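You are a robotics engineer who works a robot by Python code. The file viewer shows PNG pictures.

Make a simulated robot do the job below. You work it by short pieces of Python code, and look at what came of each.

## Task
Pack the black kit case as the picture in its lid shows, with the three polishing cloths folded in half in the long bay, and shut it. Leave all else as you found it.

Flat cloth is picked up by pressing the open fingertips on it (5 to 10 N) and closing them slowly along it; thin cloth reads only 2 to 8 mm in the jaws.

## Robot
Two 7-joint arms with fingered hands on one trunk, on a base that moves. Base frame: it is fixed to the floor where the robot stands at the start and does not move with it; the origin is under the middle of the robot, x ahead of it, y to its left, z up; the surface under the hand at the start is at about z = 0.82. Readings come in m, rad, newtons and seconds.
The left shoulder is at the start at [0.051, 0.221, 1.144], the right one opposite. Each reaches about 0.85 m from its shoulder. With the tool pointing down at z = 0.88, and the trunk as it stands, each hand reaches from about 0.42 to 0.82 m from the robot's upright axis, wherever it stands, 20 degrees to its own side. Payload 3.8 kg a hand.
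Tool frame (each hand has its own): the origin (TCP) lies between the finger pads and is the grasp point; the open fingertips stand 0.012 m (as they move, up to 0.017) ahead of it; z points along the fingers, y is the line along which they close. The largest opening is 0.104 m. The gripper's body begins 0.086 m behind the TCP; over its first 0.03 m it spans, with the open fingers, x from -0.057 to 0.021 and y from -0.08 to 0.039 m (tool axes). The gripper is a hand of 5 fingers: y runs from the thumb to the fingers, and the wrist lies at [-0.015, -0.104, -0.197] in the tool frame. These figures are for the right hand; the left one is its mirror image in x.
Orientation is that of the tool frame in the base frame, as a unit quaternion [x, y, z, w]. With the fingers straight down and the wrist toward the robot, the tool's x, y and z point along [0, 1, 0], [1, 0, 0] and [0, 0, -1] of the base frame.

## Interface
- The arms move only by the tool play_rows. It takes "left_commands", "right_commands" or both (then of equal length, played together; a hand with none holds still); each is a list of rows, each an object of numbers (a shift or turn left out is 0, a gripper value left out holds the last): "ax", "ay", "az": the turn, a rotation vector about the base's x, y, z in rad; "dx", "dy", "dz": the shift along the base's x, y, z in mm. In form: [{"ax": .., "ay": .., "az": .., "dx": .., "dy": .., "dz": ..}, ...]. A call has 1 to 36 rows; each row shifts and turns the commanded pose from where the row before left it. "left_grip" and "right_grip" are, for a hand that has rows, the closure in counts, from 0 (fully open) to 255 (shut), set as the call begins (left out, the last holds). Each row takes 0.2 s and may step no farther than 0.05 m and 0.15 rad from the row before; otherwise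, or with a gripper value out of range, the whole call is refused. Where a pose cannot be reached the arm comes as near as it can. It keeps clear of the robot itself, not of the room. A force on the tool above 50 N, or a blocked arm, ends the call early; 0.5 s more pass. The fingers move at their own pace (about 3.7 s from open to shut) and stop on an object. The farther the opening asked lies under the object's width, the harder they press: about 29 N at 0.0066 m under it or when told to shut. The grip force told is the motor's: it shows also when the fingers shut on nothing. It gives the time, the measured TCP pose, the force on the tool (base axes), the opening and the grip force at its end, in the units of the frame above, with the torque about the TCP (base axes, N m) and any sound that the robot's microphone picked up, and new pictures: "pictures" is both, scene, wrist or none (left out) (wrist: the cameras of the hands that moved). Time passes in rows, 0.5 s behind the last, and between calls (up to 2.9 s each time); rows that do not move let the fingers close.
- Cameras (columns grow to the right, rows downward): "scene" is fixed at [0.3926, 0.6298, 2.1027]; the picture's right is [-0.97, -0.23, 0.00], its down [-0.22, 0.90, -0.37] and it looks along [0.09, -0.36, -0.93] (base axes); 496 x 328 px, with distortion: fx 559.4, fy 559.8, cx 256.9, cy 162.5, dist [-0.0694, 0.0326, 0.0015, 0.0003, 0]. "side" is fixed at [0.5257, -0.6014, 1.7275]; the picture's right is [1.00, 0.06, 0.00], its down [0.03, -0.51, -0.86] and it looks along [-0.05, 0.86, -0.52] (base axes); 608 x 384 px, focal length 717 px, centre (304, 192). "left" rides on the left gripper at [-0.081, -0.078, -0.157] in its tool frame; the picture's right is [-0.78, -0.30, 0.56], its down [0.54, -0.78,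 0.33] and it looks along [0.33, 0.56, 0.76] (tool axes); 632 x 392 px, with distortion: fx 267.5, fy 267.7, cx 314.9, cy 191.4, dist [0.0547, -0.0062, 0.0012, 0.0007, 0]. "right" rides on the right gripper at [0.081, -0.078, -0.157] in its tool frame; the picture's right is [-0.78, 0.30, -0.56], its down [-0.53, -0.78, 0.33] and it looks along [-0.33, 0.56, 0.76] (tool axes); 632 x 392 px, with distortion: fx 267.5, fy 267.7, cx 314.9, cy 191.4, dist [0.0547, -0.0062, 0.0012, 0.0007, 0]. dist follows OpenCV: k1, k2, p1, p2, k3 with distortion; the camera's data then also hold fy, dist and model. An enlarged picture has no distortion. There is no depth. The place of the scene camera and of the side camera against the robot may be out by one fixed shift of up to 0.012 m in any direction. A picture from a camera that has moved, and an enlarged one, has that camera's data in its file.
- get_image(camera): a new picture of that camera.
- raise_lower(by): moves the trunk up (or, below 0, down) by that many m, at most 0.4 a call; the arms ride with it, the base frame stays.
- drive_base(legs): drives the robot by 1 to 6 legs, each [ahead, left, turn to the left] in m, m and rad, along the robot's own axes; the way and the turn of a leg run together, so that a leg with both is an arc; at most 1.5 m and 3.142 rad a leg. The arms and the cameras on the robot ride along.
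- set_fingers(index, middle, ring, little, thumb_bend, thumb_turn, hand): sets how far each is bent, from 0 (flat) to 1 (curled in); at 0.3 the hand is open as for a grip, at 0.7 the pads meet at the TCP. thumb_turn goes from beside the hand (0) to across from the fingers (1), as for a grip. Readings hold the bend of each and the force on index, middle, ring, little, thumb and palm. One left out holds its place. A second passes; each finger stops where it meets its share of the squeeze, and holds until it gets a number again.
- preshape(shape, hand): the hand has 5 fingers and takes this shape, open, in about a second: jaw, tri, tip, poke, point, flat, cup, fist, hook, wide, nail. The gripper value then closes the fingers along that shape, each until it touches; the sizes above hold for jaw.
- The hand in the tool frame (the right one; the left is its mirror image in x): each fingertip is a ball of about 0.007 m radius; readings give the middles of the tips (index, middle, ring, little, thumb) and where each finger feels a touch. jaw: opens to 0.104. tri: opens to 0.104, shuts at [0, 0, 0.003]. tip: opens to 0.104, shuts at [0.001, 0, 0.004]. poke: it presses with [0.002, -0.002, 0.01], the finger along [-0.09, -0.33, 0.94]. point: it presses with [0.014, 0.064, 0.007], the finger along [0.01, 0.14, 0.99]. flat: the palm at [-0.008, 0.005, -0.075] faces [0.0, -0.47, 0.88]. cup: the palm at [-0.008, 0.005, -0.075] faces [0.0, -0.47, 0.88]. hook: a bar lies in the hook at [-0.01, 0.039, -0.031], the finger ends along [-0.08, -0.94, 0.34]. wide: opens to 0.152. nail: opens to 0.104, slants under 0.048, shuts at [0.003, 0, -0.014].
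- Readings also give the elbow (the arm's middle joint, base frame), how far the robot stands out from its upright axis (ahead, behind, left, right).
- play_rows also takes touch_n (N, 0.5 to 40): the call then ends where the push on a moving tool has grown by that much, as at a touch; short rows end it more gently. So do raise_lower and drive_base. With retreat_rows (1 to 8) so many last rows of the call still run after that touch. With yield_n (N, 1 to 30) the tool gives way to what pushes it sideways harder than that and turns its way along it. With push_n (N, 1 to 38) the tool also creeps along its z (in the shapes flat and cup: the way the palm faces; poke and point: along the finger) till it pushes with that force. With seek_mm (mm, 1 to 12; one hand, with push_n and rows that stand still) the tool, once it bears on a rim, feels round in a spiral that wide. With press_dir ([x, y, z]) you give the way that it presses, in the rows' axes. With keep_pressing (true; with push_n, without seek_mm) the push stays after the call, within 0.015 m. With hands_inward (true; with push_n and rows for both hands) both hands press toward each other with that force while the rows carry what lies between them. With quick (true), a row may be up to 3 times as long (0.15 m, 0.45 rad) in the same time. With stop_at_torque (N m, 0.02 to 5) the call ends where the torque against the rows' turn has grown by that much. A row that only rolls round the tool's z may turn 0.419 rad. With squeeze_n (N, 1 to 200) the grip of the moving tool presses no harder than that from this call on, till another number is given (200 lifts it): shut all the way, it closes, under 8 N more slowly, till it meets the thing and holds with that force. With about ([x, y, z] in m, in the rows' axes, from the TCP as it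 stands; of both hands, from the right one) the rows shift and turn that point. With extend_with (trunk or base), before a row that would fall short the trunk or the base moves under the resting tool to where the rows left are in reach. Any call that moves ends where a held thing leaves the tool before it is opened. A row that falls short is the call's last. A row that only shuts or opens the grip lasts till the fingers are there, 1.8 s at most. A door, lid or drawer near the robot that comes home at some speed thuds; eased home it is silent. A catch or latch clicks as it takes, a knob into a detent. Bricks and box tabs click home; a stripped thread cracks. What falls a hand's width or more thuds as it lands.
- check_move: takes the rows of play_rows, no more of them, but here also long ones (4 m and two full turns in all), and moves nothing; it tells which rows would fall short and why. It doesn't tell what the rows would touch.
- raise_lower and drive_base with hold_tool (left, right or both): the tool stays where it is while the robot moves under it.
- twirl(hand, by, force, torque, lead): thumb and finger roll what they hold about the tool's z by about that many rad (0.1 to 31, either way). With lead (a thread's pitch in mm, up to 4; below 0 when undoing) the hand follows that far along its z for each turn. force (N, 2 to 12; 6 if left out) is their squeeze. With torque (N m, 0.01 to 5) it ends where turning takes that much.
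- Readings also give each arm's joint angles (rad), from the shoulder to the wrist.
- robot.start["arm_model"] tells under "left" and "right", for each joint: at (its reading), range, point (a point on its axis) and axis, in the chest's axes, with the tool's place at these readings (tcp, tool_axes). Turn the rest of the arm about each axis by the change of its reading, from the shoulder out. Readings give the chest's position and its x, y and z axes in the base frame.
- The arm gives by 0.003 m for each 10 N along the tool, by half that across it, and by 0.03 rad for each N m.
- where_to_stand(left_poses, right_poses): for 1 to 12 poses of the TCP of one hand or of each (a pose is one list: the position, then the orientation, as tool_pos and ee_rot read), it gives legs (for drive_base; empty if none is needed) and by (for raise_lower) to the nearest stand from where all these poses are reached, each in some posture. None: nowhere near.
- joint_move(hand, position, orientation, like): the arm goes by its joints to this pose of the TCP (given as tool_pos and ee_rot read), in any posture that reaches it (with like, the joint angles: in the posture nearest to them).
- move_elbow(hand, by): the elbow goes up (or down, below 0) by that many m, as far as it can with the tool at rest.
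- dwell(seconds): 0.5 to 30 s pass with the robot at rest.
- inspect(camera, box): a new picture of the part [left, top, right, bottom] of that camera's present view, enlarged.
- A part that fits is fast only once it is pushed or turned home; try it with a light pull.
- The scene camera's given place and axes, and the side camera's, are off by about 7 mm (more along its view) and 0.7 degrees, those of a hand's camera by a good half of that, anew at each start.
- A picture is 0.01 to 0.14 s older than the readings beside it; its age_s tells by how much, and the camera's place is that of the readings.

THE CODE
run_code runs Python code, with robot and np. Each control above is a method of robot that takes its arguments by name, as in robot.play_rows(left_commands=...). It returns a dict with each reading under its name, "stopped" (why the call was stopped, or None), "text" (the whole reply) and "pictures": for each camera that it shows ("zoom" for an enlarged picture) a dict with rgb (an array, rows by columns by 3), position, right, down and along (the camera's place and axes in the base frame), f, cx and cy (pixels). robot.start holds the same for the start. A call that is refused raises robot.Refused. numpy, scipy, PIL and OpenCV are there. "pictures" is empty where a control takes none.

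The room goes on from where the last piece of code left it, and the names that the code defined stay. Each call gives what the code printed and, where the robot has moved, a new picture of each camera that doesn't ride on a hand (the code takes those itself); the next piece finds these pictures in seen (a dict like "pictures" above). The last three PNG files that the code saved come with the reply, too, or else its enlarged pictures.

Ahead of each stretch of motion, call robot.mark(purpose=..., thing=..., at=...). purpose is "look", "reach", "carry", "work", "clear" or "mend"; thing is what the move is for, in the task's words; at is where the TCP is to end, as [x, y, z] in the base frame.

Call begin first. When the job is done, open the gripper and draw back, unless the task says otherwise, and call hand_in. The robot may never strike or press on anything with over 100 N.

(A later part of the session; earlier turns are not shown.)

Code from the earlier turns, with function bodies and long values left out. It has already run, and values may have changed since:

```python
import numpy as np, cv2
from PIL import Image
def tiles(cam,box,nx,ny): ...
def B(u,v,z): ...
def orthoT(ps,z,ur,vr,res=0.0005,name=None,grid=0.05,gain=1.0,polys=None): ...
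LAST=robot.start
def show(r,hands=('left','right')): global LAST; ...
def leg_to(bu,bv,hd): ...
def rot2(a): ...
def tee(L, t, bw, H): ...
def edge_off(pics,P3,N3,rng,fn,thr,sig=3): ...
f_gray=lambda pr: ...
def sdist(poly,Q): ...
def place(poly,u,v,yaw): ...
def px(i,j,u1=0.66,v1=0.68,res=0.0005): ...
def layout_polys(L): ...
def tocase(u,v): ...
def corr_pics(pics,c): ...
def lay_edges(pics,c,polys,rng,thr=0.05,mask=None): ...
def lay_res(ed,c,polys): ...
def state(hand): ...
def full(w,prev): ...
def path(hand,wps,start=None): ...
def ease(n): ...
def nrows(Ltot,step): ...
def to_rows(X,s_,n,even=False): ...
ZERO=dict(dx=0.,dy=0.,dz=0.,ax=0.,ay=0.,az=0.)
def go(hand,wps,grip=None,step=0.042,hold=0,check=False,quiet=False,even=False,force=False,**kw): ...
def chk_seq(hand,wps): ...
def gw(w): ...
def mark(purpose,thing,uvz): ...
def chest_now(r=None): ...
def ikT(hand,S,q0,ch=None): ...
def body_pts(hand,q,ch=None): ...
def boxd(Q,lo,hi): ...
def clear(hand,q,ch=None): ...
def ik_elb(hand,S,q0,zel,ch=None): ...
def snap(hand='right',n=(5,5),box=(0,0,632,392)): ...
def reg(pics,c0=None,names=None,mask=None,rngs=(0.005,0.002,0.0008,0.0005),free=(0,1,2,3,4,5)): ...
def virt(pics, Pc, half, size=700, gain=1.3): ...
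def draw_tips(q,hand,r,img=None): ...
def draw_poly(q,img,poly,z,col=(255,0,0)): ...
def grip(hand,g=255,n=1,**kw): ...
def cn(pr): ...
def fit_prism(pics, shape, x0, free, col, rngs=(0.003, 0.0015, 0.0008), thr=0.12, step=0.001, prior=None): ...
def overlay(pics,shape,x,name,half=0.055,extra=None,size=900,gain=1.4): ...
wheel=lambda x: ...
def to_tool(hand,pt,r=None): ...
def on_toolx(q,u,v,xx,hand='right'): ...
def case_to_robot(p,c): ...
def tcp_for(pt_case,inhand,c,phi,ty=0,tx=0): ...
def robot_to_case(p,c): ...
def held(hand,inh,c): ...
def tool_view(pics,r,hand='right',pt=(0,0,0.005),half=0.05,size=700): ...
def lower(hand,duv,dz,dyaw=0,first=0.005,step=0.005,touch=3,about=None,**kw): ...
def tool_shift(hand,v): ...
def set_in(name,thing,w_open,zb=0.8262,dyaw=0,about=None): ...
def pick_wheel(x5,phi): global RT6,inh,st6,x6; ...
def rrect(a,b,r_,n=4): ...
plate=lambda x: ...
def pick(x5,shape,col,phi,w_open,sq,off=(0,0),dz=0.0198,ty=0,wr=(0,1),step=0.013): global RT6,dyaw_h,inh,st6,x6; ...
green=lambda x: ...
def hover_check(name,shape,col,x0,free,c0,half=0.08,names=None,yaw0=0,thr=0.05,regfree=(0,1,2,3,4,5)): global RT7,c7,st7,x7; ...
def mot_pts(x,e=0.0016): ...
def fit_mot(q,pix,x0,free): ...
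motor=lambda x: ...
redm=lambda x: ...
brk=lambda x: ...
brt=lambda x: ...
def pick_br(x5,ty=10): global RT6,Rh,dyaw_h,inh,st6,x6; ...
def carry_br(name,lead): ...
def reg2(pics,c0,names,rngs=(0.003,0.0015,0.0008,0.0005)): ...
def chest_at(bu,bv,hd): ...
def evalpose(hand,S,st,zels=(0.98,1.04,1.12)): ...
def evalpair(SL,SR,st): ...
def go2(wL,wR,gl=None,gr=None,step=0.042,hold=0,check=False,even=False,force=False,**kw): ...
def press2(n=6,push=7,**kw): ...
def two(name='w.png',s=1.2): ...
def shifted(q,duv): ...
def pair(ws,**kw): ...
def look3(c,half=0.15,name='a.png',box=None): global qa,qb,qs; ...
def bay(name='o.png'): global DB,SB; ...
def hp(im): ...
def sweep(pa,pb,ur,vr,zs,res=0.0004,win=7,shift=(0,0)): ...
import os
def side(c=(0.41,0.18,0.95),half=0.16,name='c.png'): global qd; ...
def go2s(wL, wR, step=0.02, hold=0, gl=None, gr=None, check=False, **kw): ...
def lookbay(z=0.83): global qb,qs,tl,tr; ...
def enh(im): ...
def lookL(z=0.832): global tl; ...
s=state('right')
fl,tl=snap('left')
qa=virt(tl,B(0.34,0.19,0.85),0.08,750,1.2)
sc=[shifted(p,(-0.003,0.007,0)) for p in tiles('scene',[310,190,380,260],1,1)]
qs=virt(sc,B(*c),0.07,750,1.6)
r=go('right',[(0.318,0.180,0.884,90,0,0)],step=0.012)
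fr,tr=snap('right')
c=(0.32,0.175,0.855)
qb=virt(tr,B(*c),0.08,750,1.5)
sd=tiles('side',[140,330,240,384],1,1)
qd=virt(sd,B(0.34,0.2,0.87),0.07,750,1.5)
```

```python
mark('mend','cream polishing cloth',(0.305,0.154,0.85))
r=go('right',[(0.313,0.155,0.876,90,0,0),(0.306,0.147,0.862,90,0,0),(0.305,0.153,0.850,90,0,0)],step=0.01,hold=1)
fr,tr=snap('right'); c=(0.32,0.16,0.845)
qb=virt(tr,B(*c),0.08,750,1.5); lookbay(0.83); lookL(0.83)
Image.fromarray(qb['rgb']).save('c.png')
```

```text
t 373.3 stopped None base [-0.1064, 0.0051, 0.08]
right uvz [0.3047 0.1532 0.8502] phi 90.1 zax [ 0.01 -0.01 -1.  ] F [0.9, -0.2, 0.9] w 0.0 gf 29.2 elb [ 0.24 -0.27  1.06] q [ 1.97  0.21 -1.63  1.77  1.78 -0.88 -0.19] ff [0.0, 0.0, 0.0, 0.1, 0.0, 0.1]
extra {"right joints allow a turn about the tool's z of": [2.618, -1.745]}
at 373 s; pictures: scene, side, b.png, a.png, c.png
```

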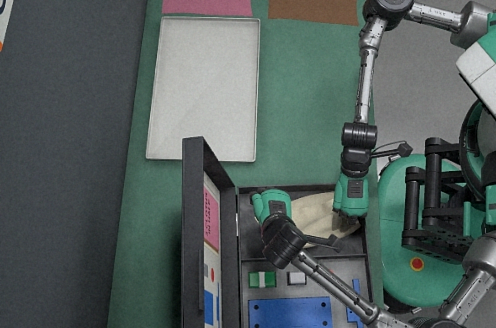

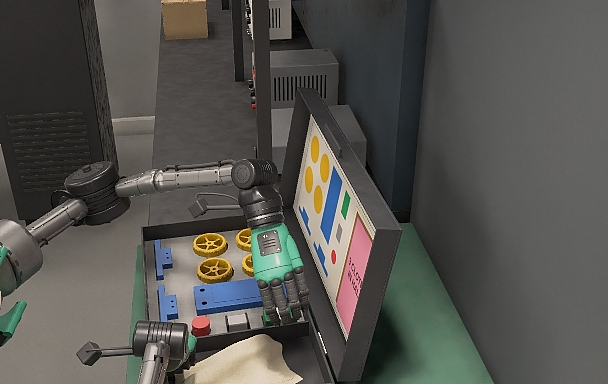

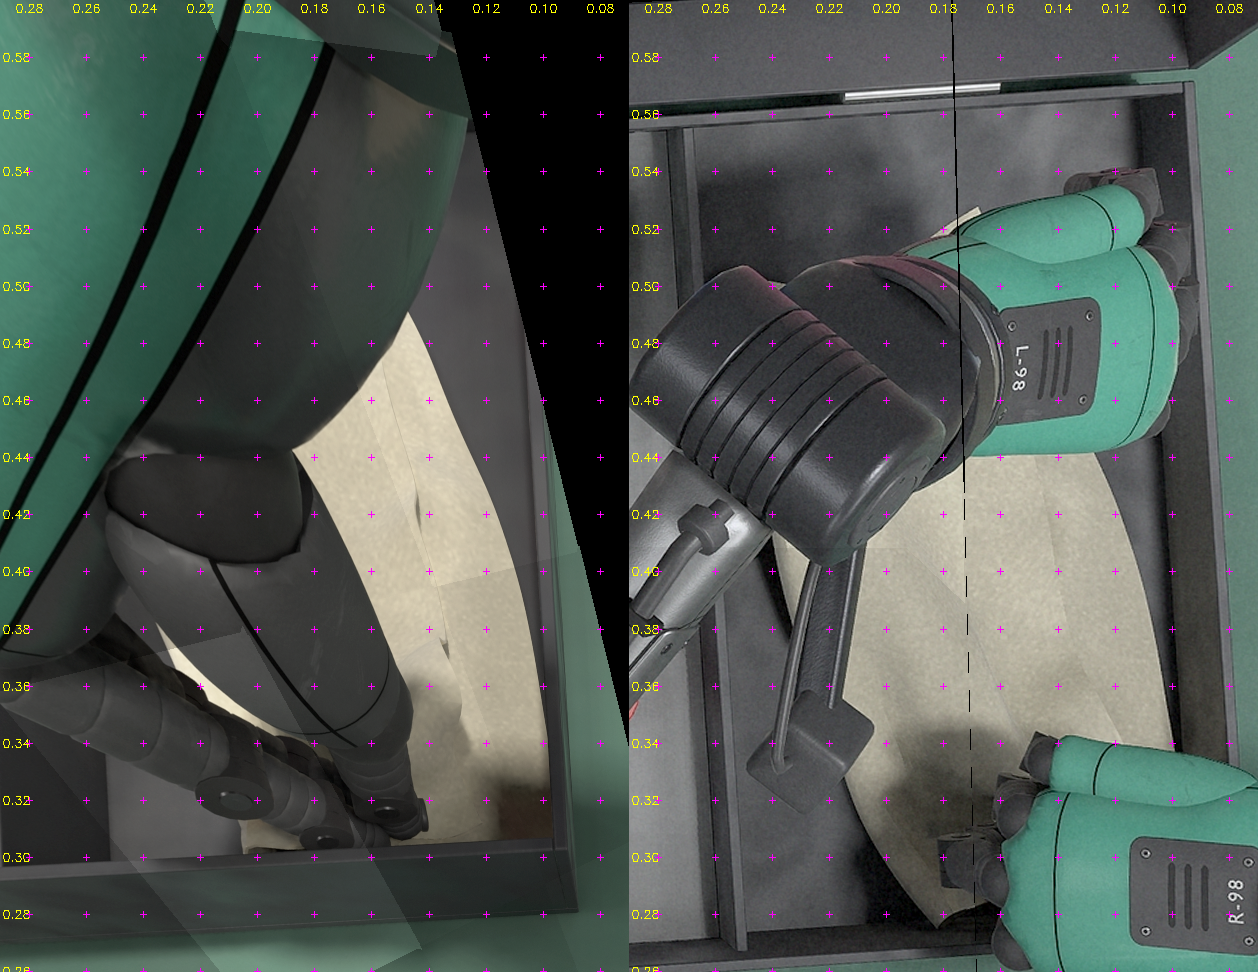

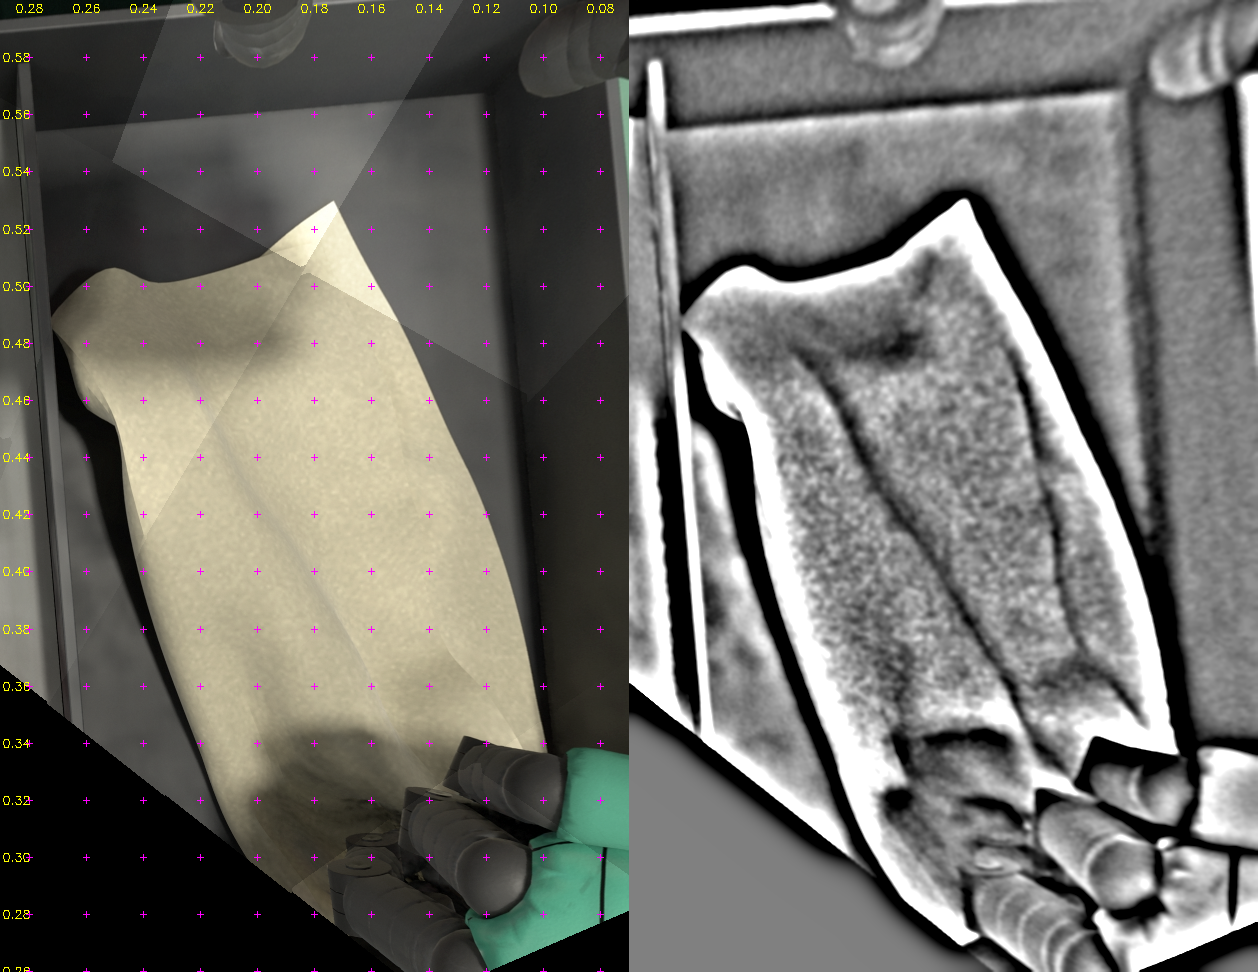

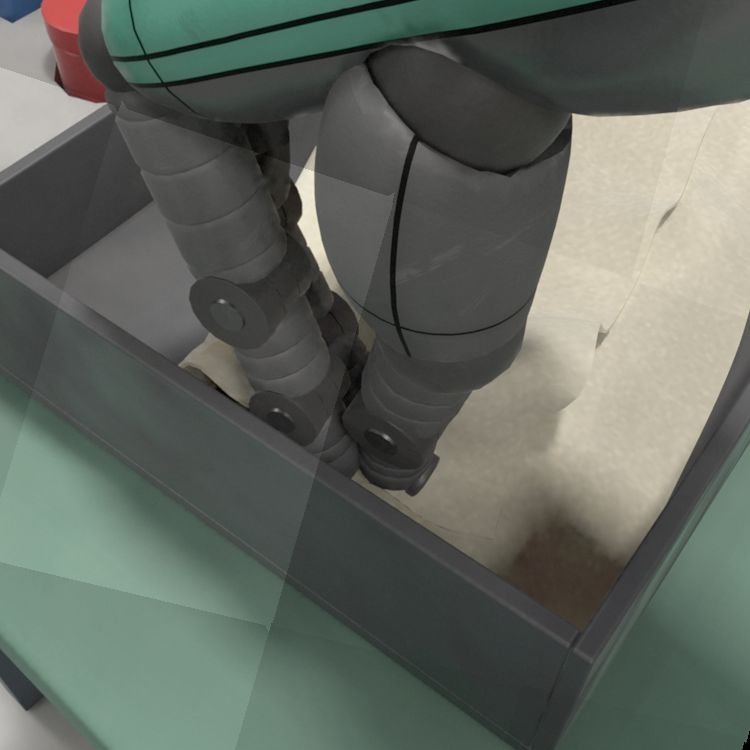

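```python
mark('clear','cream polishing cloth',(0.32,0.10,0.96))
r=robot.play_rows(right_commands=[ZERO]*3,right_grip=gw(0.02)); show(r,('right',))
r=go('right',[(0.307,0.154,0.885,90,0,0),(0.32,0.11,0.96,90,0,0)],step=0.03)
lookbay(0.832); lookL()
```

```text
t 374.7 stopped None base [-0.1064, 0.0052, 0.08]
right uvz [0.3048 0.1533 0.8501] phi 90.1 zax [ 0.01 -0.01 -1.  ] F [0.7, -0.3, 0.6] w 0.0218 gf 0.1 elb [ 0.24 -0.27  1.06] q [ 1.97  0.21 -1.63  1.77  1.78 -0.88 -0.19] ff [0.0, 0.0, 0.0, 0.1, 0.0, 0.1]
extra {'left_mean force': [-0.11, 0.02, 0.11], 'right_mean force': [0.8, -0.25, 0.64], "right joints allow a turn about the tool's z of": [2.618, -1.745]}
t 376.4 stopped None base [-0.1064, 0.0051, 0.08]
right uvz [0.3202 0.11   0.9606] phi 90.0 zax [-0.  0. -1.] F [0.5, 0.2, 0.6] w 0.0218 gf 0.0 elb [ 0.23 -0.3   1.1 ] q [ 2.08  0.32 -1.44  1.73  1.98 -1.11 -0.28] ff [0.0, 0.1, 0.0, 0.1, 0.1, 0.1]
extra {"right joints allow a turn about the tool's z of": [2.618, -1.745]}
at 376 s; pictures: scene, side, b.png, a.png
```

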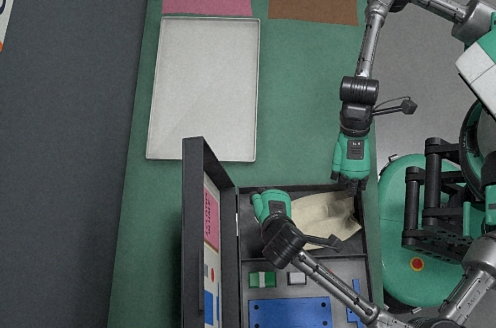

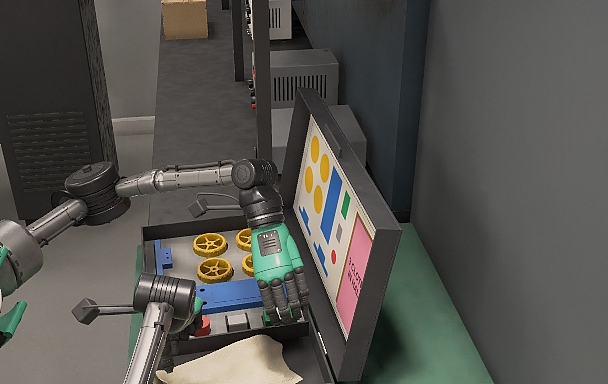

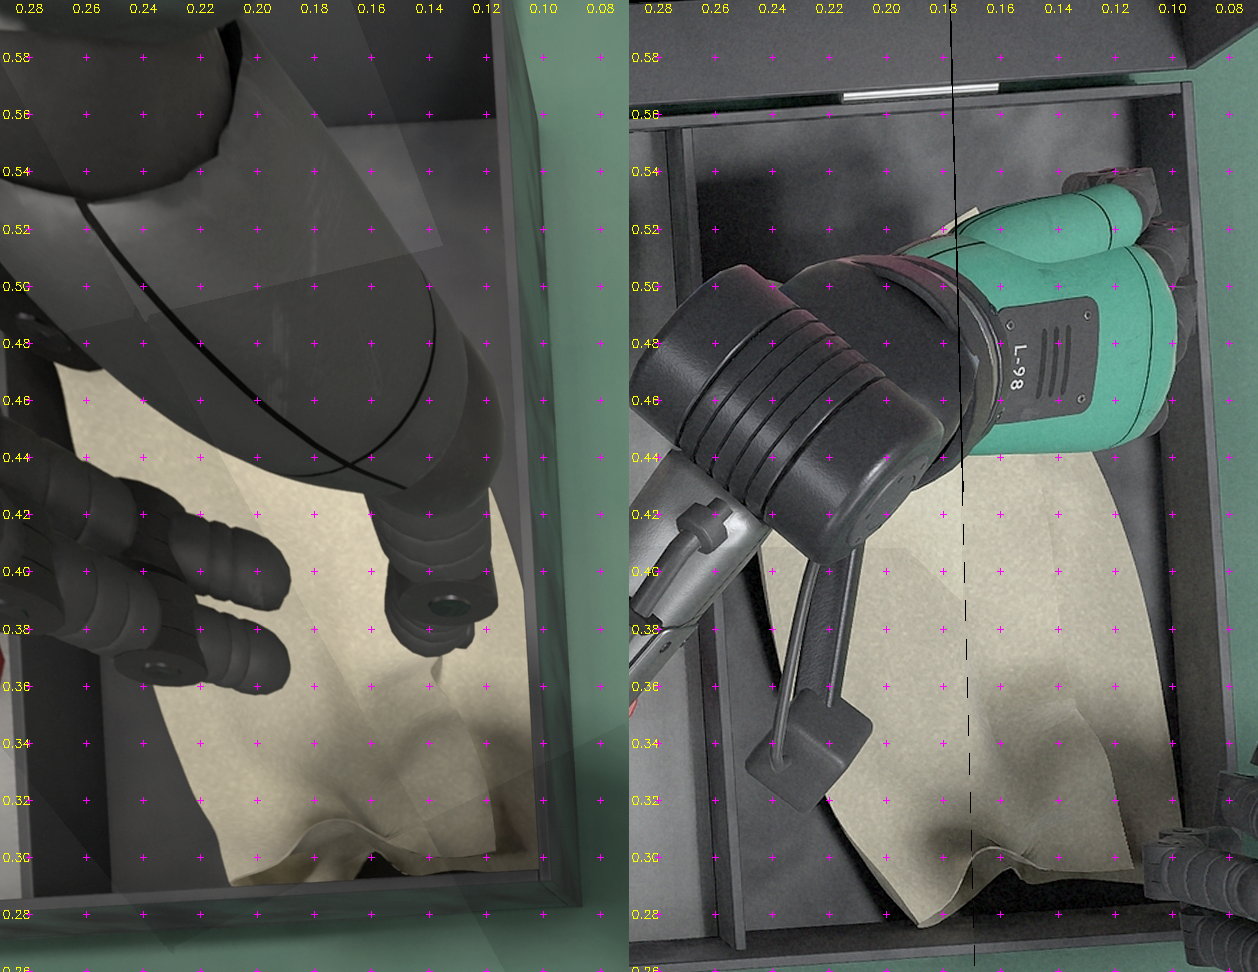

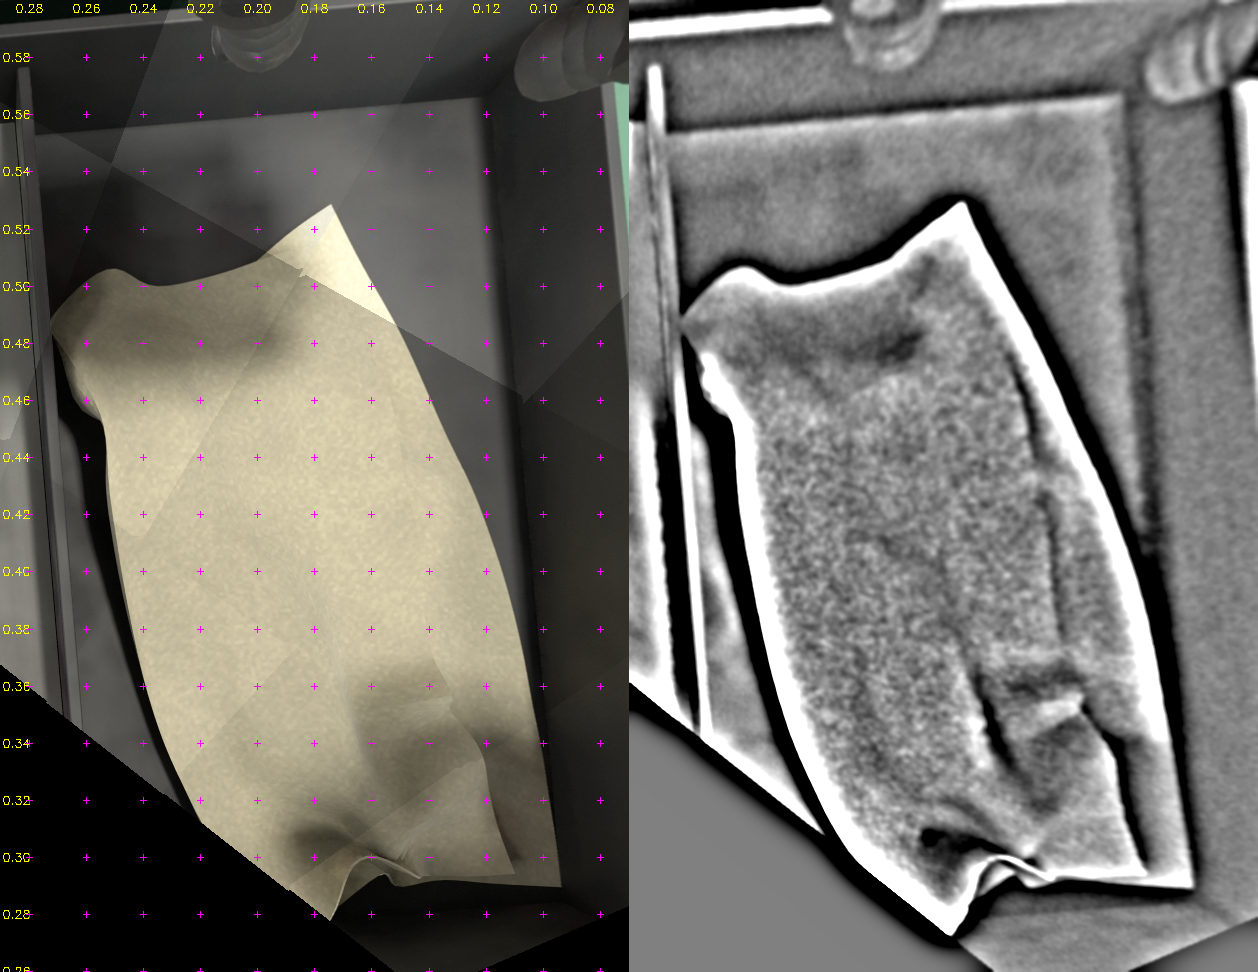

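```python
for st in [(-0.105,-0.29,-7.5),(-0.12,-0.35,-7.5),(-0.13,-0.42,-7.5),(-0.14,-0.5,-7.5),(-0.105,-0.29,-15)]:
    for z in (0.838,0.99):
        print(st,z,evalpair((0.481,-0.518,z,-92.7,0,0),(0.2645,-0.5115,z,87.3,0,0),st)[0])
print(LAST['stands out'],LAST['trunk travel left (down, up)'])
```

```text
(-0.105, -0.29, -7.5) 0.838 (0.39, 0.3, 0.09, 0.301)
(-0.105, -0.29, -7.5) 0.99 (0.27, 0.44, 0.09, 0.349)
(-0.12, -0.35, -7.5) 0.838 (0.58, 0.31, 0.09, 0.309)
(-0.12, -0.35, -7.5) 0.99 (0.49, 0.45, 0.09, 0.347)
(-0.13, -0.42, -7.5) 0.838 (0.78, 0.35, 0.09, 0.326)
(-0.13, -0.42, -7.5) 0.99 (0.58, 0.49, 0.09, 0.358)
(-0.14, -0.5, -7.5) 0.838 (0.74, 0.45, 0.09, 0.36)
(-0.14, -0.5, -7.5) 0.99 (0.54, 0.59, 0.09, 0.389)
(-0.105, -0.29, -15) 0.838 (0.66, 0.41, 0.09, 0.261)
(-0.105, -0.29, -15) 0.99 (0.58, 0.48, 0.09, 0.296)
[0.62, 0.37, 0.54, 0.34] [-0.125, 0.332]
at 376 s; pictures: none, as the robot has not moved
```

```python
mark('reach','brown polishing cloth',(0.481,-0.518,0.838))
r=robot.preshape(shape='jaw',hand='right')
r=robot.drive_base(legs=[leg_to(-0.105,-0.30,-7.5)]); show(r)
print(state('left').round(3),state('right').round(3))
wL=[(0.483,-0.40,0.945,-92,0,0),(0.481,-0.518,0.91,-92.7,0,0)]
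wR=[(0.275,-0.43,0.945,88,0,0),(0.2645,-0.5115,0.91,87.3,0,0)]
r=go2s(wL,wR,step=0.042,gl=gw(0.042),gr=gw(0.042))
fl,tl=snap('left'); fr,tr=snap('right')
a=orthoT(tl,0.821,(0.20,0.54),(-0.68,-0.36),0.00045,'a.png',gain=1.3,grid=0.02); b=orthoT(tr,0.821,(0.20,0.54),(-0.68,-0.36),0.00045,'b.png',gain=1.3,grid=0.02)
im=np.hstack([np.array(Image.open('a.png')),np.array(Image.open('b.png'))]); os.remove('a.png'); Image.fromarray(im).save('b.png')
```

```text
t 379.9 stopped None base [-0.0391, -0.3135, 0.08]
left uvz [ 0.4936 -0.1207  0.95  ] phi -90.4 zax [ 0.18 -0.   -0.98] F [0.1, 0.0, 0.3] w 0.0402 gf 0.1 elb [0.2  0.14 1.05] q [ 1.92  1.11 -1.33  1.57  2.05 -1.37 -1.02] ff [0.1, 0.0, 0.0, 0.0, 0.0, 0.0]
right uvz [ 0.3183 -0.2202  0.9605] phi 89.9 zax [-0.  0. -1.] F [0.2, -0.4, 0.3] w 0.0956 gf 0.0 elb [ 0.22 -0.63  1.1 ] q [ 2.08  0.32 -1.44  1.73  1.98 -1.11 -0.28] ff [0.0, 0.1, 0.0, 0.0, 0.0, 0.1]
[  0.494  -0.121   0.95  -90.36   10.376  -0.02 ] [ 0.318 -0.22   0.96  89.934  0.102 -0.126]
rows 12 spacing 0.2019..0.2166
t 382.8 stopped None base [-0.0391, -0.3134, 0.08]
left uvz [ 0.4814 -0.5174  0.9093] phi -92.5 zax [-0. -0. -1.] F [-0.4, -0.2, 0.8] w 0.042 gf 0.0 elb [ 0.3  -0.16  1.06] q [ 1.93 -0.   -1.44  0.85  1.93 -1.2  -0.67] ff [0.0, 0.0, 0.0, 0.1, 0.0, 0.0]
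right uvz [ 0.2639 -0.5112  0.9097] phi 87.3 zax [ 0.  0. -1.] F [0.4, 0.3, 0.0] w 0.0426 gf 0.0 elb [ 0.02 -0.82  1.04] q [ 1.85  1.32 -1.32  2.19  2.16 -1.3  -0.78] ff [0.0, 0.0, 0.0, 0.0, 0.0, 0.0]
extra {"left joints allow a turn about the tool's z of": [0.175, -2.094], "right joints allow a turn about the tool's z of": [0.873, -2.618]}
at 383 s; pictures: scene, side, b.png
```

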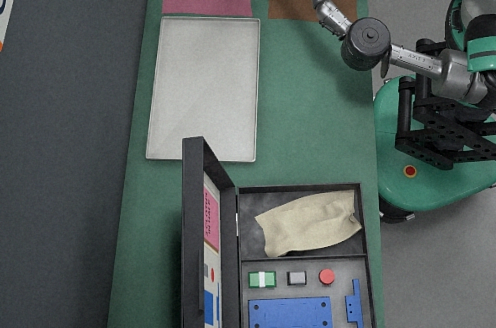

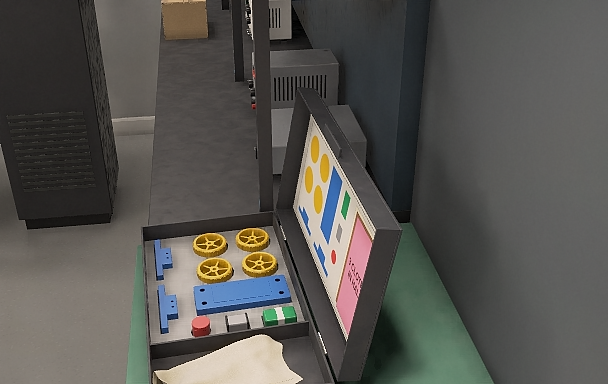

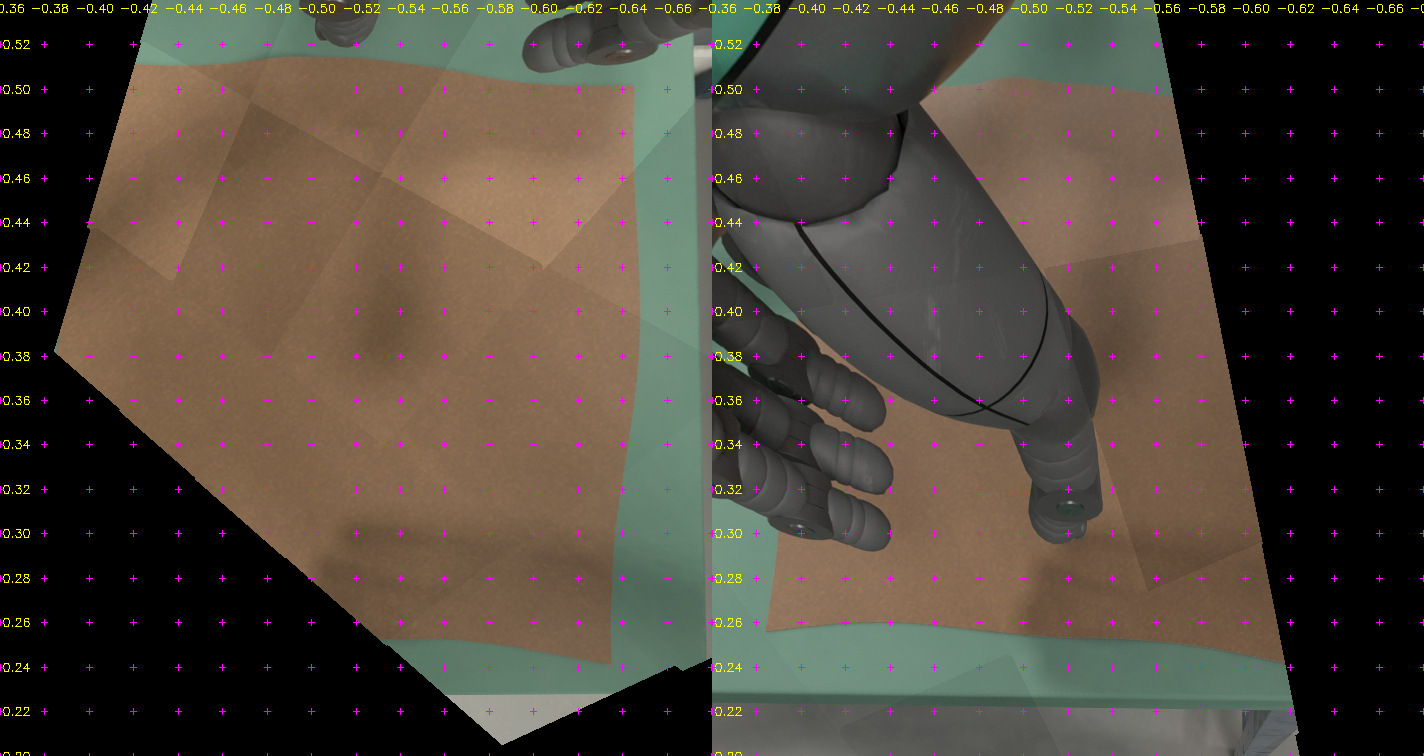

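```python
r=go2s([(0.489,-0.5185,0.86,-92.5,0,-0.7),(0.490,-0.519,0.837,-92.5,0,-0.7)],[(0.274,-0.511,0.86,87.5,0,-0.7),(0.275,-0.511,0.838,87.5,0,-0.7)],step=0.02)
r=press2(5,7,press_dir=[0,0,-1]); print(r['left_fingertips'],r['right_fingertips'])
mark('work','brown polishing cloth',(0.49,-0.519,0.832))
r=press2(8,7,press_dir=[0,0,-1],left_grip=255,right_grip=255,squeeze_n=200); print(r['left_fingertips'],r['right_fingertips'])
mark('carry','brown polishing cloth',(0.53,0.24,0.865))
sl,sr=state('left'),state('right')
r=go2s([(sl[0]-0.001,sl[1],0.885,-92.5,0,0)],[(sr[0]+0.001,sr[1],0.885,87.5,0,0)],step=0.014); print(r['left_fingertips'],r['right_fingertips'])
two('w.png')
```

```text
rows 5 spacing 0.2151..0.2177
t 384.2 stopped None base [-0.0391, -0.3135, 0.08]
left uvz [ 0.4904 -0.5183  0.8376] phi -92.5 zax [ 0.   -0.01 -1.  ] F [0.0, -0.2, 0.6] w 0.042 gf 0.1 elb [ 0.3  -0.16  1.03] q [ 1.83 -0.   -1.49  0.83  1.92 -1.1  -0.75] ff [0.0, 0.0, 0.0, 0.0, 0.0, 0.0]
right uvz [ 0.2752 -0.5107  0.8385] phi 87.3 zax [-0.    0.01 -1.  ] F [0.7, -0.2, 0.4] w 0.0426 gf 0.0 elb [ 0.02 -0.82  1.03] q [ 1.76  1.31 -1.46  2.18  2.06 -1.15 -0.88] ff [0.0, 0.1, 0.0, 0.0, 0.0, 0.0]
extra {"left joints allow a turn about the tool's z of": [0.175, -2.094], "right joints allow a turn about the tool's z of": [0.873, -2.618]}
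t 385.5 stopped None base [-0.0391, -0.3135, 0.08]
left uvz [ 0.49   -0.5189  0.8274] phi -92.4 zax [ 0.   -0.01 -1.  ] F [0.3, 0.2, 5.3] w 0.0424 gf 0.0 elb [ 0.3  -0.16  1.02] q [ 1.81 -0.01 -1.49  0.83  1.91 -1.08 -0.76] ff [0.1, 0.0, 0.0, 0.0, 0.5, 0.0]
right uvz [ 0.2751 -0.5103  0.8299] phi 87.2 zax [ 0.    0.01 -1.  ] F [-0.2, -0.6, 9.3] w 0.0428 gf 0.1 elb [ 0.02 -0.82  1.02] q [ 1.74  1.31 -1.47  2.18  2.04 -1.14 -0.89] ff [0.1, 0.1, 0.1, 0.1, 0.0, 0.0]
extra {'left_mean force': [0.08, -0.16, 1.27], 'left_touch': [None, None, None, None, [-0.0038, -0.0318, 0.0125]], 'right_mean force': [0.43, -0.28, 2.71], "left joints allow a turn about the tool's z of": [0.175, -2.094], "right joints allow a turn about the tool's z of": [0.873, -2.618]}
[[-0.0061, 0.0284, 0.0044], [0.0115, 0.0279, 0.0041], [0.0272, 0.0289, 0.0017], [0.0427, 0.0307, -0.0118], [0.0005, -0.0289, 0.0029]] [[0.0059, 0.0281, 0.004], [-0.0118, 0.028, 0.0031], [-0.0286, 0.0278, -0.0002], [-0.0418, 0.0319, -0.0125], [-0.0003, -0.029, 0.0031]]
t 388.4 stopped stopped in row 1 (right hand): the held thing left the tool; the commanded pose is now the measured one base [-0.0391, -0.3134, 0.08]
left uvz [ 0.4897 -0.5191  0.8264] phi -92.5 zax [ 0.   -0.01 -1.  ] F [-0.4, 0.3, 1.6] w 0.0 gf 29.1 elb [ 0.3  -0.16  1.02] q [ 1.8  -0.01 -1.49  0.83  1.91 -1.08 -0.75] ff [0.0, 0.1, 0.0, 0.0, 0.0, 0.1]
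right uvz [ 0.2754 -0.5109  0.8304] phi 87.2 zax [-0.    0.01 -1.  ] F [1.3, -0.5, 5.4] w 0.0 gf 0.1 elb [ 0.02 -0.82  1.02] q [ 1.74  1.31 -1.46  2.18  2.04 -1.14 -0.9 ] ff [0.0, 0.0, 0.0, 0.0, 0.0, 0.0]
extra {"left joints allow a turn about the tool's z of": [0.175, -2.094], "right joints allow a turn about the tool's z of": [0.873, -2.618], 'stopped in row 1 (right hand)': 'the held thing left the tool; the commanded pose is now the measured one'}
[[-0.0057, -0.0004, 0.0033], [0.0099, -0.0029, 0.0032], [0.026, 0.0003, -0.0001], [0.0425, 0.0005, -0.012], [0.0006, -0.0043, -0.0003]] [[0.0065, 0.0033, 0.0042], [-0.0111, -0.0029, 0.0039], [-0.0273, -0.001, -0.0006], [-0.0417, 0.0023, -0.0121], [-0.0003, -0.0058, 0.0031]]
rows 6 spacing 0.2124..0.2145
t 390.1 stopped None base [-0.0391, -0.3135, 0.08]
left uvz [ 0.4895 -0.519   0.8844] phi -92.5 zax [ 0. -0. -1.] F [-0.2, -0.1, 0.3] w 0.004 gf 0.0 elb [ 0.3  -0.17  1.04] q [ 1.89 -0.02 -1.44  0.81  1.91 -1.18 -0.71] ff [0.0, 0.0, 0.1, 0.0, 0.1, 0.1]
right uvz [ 0.2761 -0.5109  0.8835] phi 87.3 zax [-0.  0. -1.] F [0.3, -0.2, 0.6] w 0.0 gf 2.7 elb [ 0.03 -0.81  1.03] q [ 1.82  1.29 -1.37  2.16  2.12 -1.25 -0.82] ff [0.1, 0.1, 0.0, 0.1, 0.1, 0.1]
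extra {"left joints allow a turn about the tool's z of": [0.175, -2.094], "right joints allow a turn about the tool's z of": [0.873, -2.618]}
[[-0.0073, 0.0025, 0.0047], [0.0114, 0.002, 0.0026], [0.0272, 0.0033, -0.0001], [0.0421, 0.005, -0.0124], [0.0009, -0.0087, 0.0006]] [[0.0083, 0.0022, 0.003], [-0.0116, -0.001, 0.0027], [-0.0281, 0.0024, 0.0], [-0.0437, 0.0055, -0.0122], [-0.0005, 0.0009, -0.0018]]
at 390 s; pictures: scene, side, w.png
```

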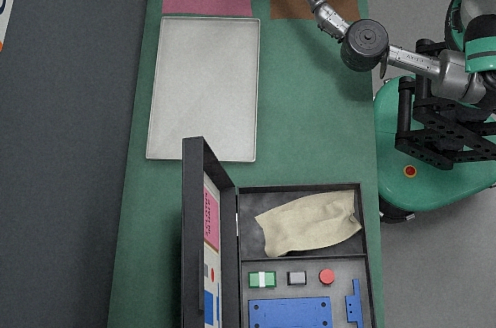

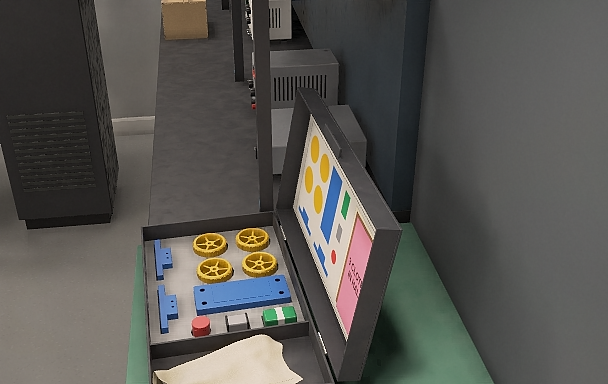

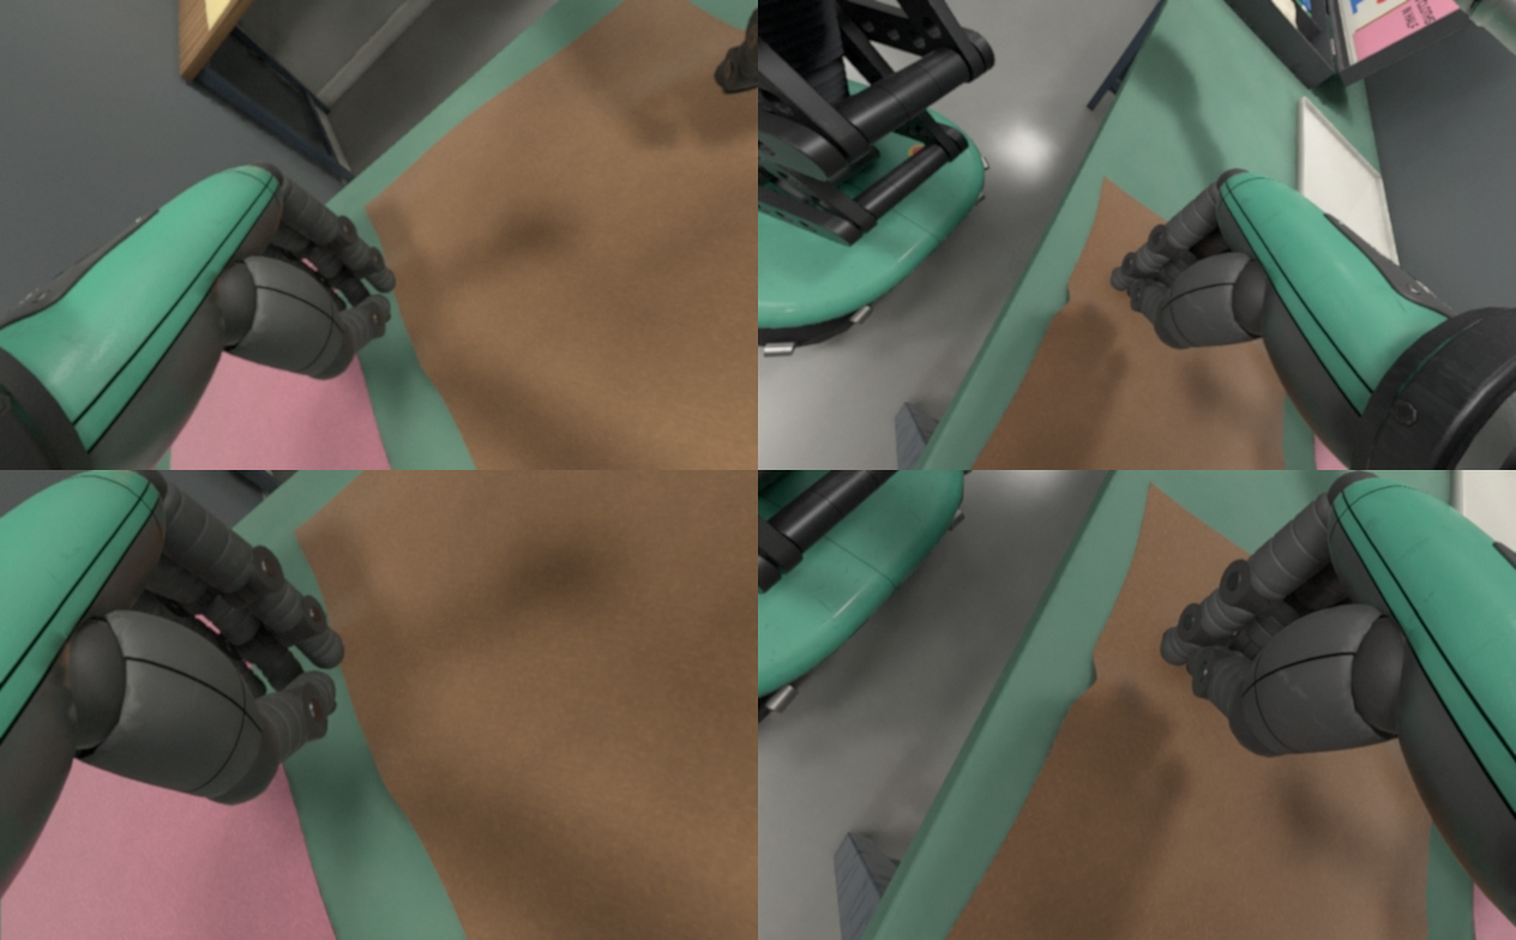

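```python
mark('mend','brown polishing cloth',(0.488,-0.519,0.832))
r=go2s([(0.488,-0.519,0.86,-92.5,0,0),(0.488,-0.519,0.836,-92.5,0,0)],[(0.277,-0.511,0.86,87.5,0,0),(0.277,-0.511,0.838,87.5,0,0)],step=0.0055,gl=gw(0.072),gr=gw(0.072))
print(r['left_fingertips'],r['right_fingertips'])
r=press2(5,7,press_dir=[0,0,-1])
r=press2(2,7,press_dir=[0,0,-1],left_grip=gw(0.022),right_grip=gw(0.022)); print(r['left_fingertips'],r['right_fingertips'])
def tipsview(name='w.png'):
    za=robot.inspect(camera='left',box=[250,170,420,340])['pictures']['zoom']; zb=robot.inspect(camera='right',box=[212,170,382,340])['pictures']['zoom']
    im=np.hstack([cv2.resize(za['rgb'],(700,700)),cv2.resize(zb['rgb'],(700,700))]); Image.fromarray(np.clip(255*(im/255.)**0.75,0,255).astype(np.uint8)).save(name)
tipsview()
```

```text
rows 11 spacing 0.2112..0.2135
t 392.6 stopped None base [-0.0391, -0.3135, 0.08]
left uvz [ 0.4874 -0.5186  0.8358] phi -92.5 zax [ 0. -0. -1.] F [-0.1, -0.2, 0.4] w 0.0702 gf 0.1 elb [ 0.3  -0.16  1.02] q [ 1.82 -0.   -1.49  0.85  1.9  -1.1  -0.73] ff [0.1, 0.1, 0.0, 0.0, 0.0, 0.1]
right uvz [ 0.2768 -0.5117  0.838 ] phi 87.8 zax [-0.   -0.01 -1.  ] F [0.2, -0.1, 0.6] w 0.0734 gf 0.1 elb [ 0.03 -0.82  1.02] q [ 1.72  1.3  -1.42  2.17  2.04 -1.18 -0.88] ff [0.0, 0.0, 0.0, 0.0, 0.0, 0.1]
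extra {"left joints allow a turn about the tool's z of": [0.175, -2.094], "right joints allow a turn about the tool's z of": [0.873, -2.618]}
[[-0.0065, 0.043, 0.0042], [0.011, 0.0432, 0.0044], [0.0273, 0.0441, -0.0001], [0.0427, 0.0446, -0.0129], [0.0006, -0.0439, 0.002]] [[0.0062, 0.0419, 0.0042], [-0.0115, 0.043, 0.0037], [-0.0269, 0.0447, 0.0002], [-0.0425, 0.0431, -0.0131], [-0.0002, -0.0441, 0.0033]]
t 394.2 stopped None base [-0.0391, -0.3134, 0.08]
left uvz [ 0.4876 -0.5195  0.8274] phi -92.2 zax [ 0.   -0.01 -1.  ] F [0.3, -0.4, 7.4] w 0.0736 gf 0.0 elb [ 0.3  -0.16  1.02] q [ 1.8  -0.01 -1.49  0.84  1.89 -1.08 -0.74] ff [0.1, 0.1, 0.1, 0.0, 0.1, 0.1]
right uvz [ 0.2774 -0.5106  0.8298] phi 87.8 zax [ 0.01  0.   -1.  ] F [1.5, -0.3, 4.9] w 0.0728 gf 0.0 elb [ 0.02 -0.81  1.02] q [ 1.7   1.3  -1.42  2.17  2.02 -1.15 -0.89] ff [0.0, 0.0, 0.1, 0.0, 0.1, 0.0]
extra {'left_mean force': [0.05, 0.16, 3.12], 'right_mean force': [0.75, -0.23, 2.93], "left joints allow a turn about the tool's z of": [0.175, -2.094], "right joints allow a turn about the tool's z of": [0.873, -2.618]}
t 396.9 stopped stopped in row 2 (left hand): the held thing left the tool; the commanded pose is now the measured one base [-0.0391, -0.3135, 0.08]
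left uvz [ 0.4873 -0.5202  0.8273] phi -92.2 zax [-0.   -0.01 -1.  ] F [0.3, -0.1, 3.0] w 0.024 gf 0.0 elb [ 0.3  -0.16  1.02] q [ 1.8  -0.01 -1.48  0.84  1.89 -1.09 -0.74] ff [0.1, 0.1, 0.0, 0.0, 0.0, 0.0]
right uvz [ 0.2779 -0.5106  0.8298] phi 87.8 zax [ 0.01  0.   -1.  ] F [0.9, 0.8, 1.7] w 0.008 gf 3.2 elb [ 0.02 -0.81  1.02] q [ 1.7   1.3  -1.42  2.17  2.02 -1.15 -0.89] ff [0.0, 0.0, 0.0, 0.0, 0.1, 0.1]
extra {'left_mean force': [-0.3, -1.64, 7.26], 'right_mean force': [2.85, 2.35, 8.25], "left joints allow a turn about the tool's z of": [0.175, -2.094], "right joints allow a turn about the tool's z of": [0.873, -2.618], 'stopped in row 2 (left hand)': 'the held thing left the tool; the commanded pose is now the measured one'}
[[-0.0065, 0.0217, 0.0034], [0.0105, 0.0175, 0.0044], [0.0274, 0.0186, -0.0001], [0.0423, 0.0217, -0.0121], [-0.0002, -0.0186, 0.0026]] [[0.0066, 0.0056, 0.0025], [-0.0106, 0.0078, 0.004], [-0.0283, 0.0024, 0.0014], [-0.0431, 0.0052, -0.012], [-0.0003, -0.0122, 0.0024]]
at 397 s; pictures: scene, side, w.png
```

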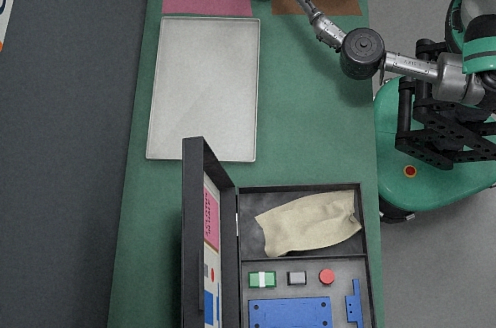

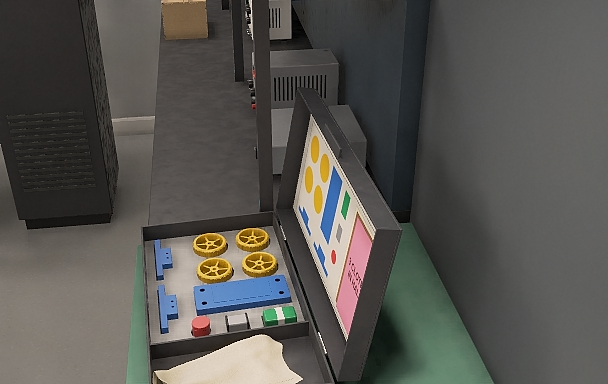

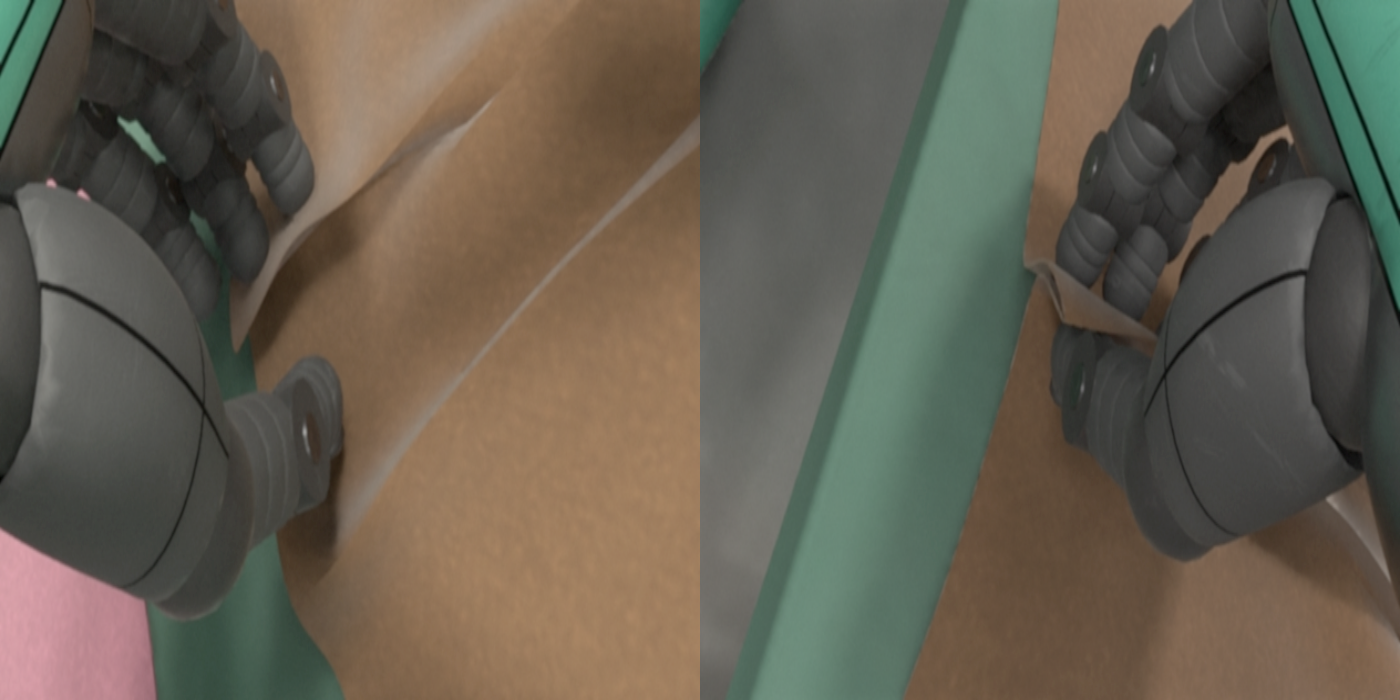

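```python
fl,tl=snap('left'); fr,tr=snap('right')
a=orthoT(tl,0.821,(0.20,0.54),(-0.68,-0.36),0.00045,'a.png',gain=1.3,grid=0.02); b=orthoT(tr,0.823,(0.20,0.54),(-0.68,-0.36),0.00045,'b.png',gain=1.3,grid=0.02)
im=np.hstack([np.array(Image.open('a.png')),np.array(Image.open('b.png'))]); Image.fromarray(im).save('b.png')
sc=[shifted(p,(-0.003,0.007,0)) for p in tiles('scene',[240,0,380,50],2,1)]
orthoT(sc,0.822,(0.20,0.54),(-0.50,-0.34),0.00045,'a.png',gain=1.3,grid=0.02)
```

```text
at 397 s; pictures: b.png, a.png
```

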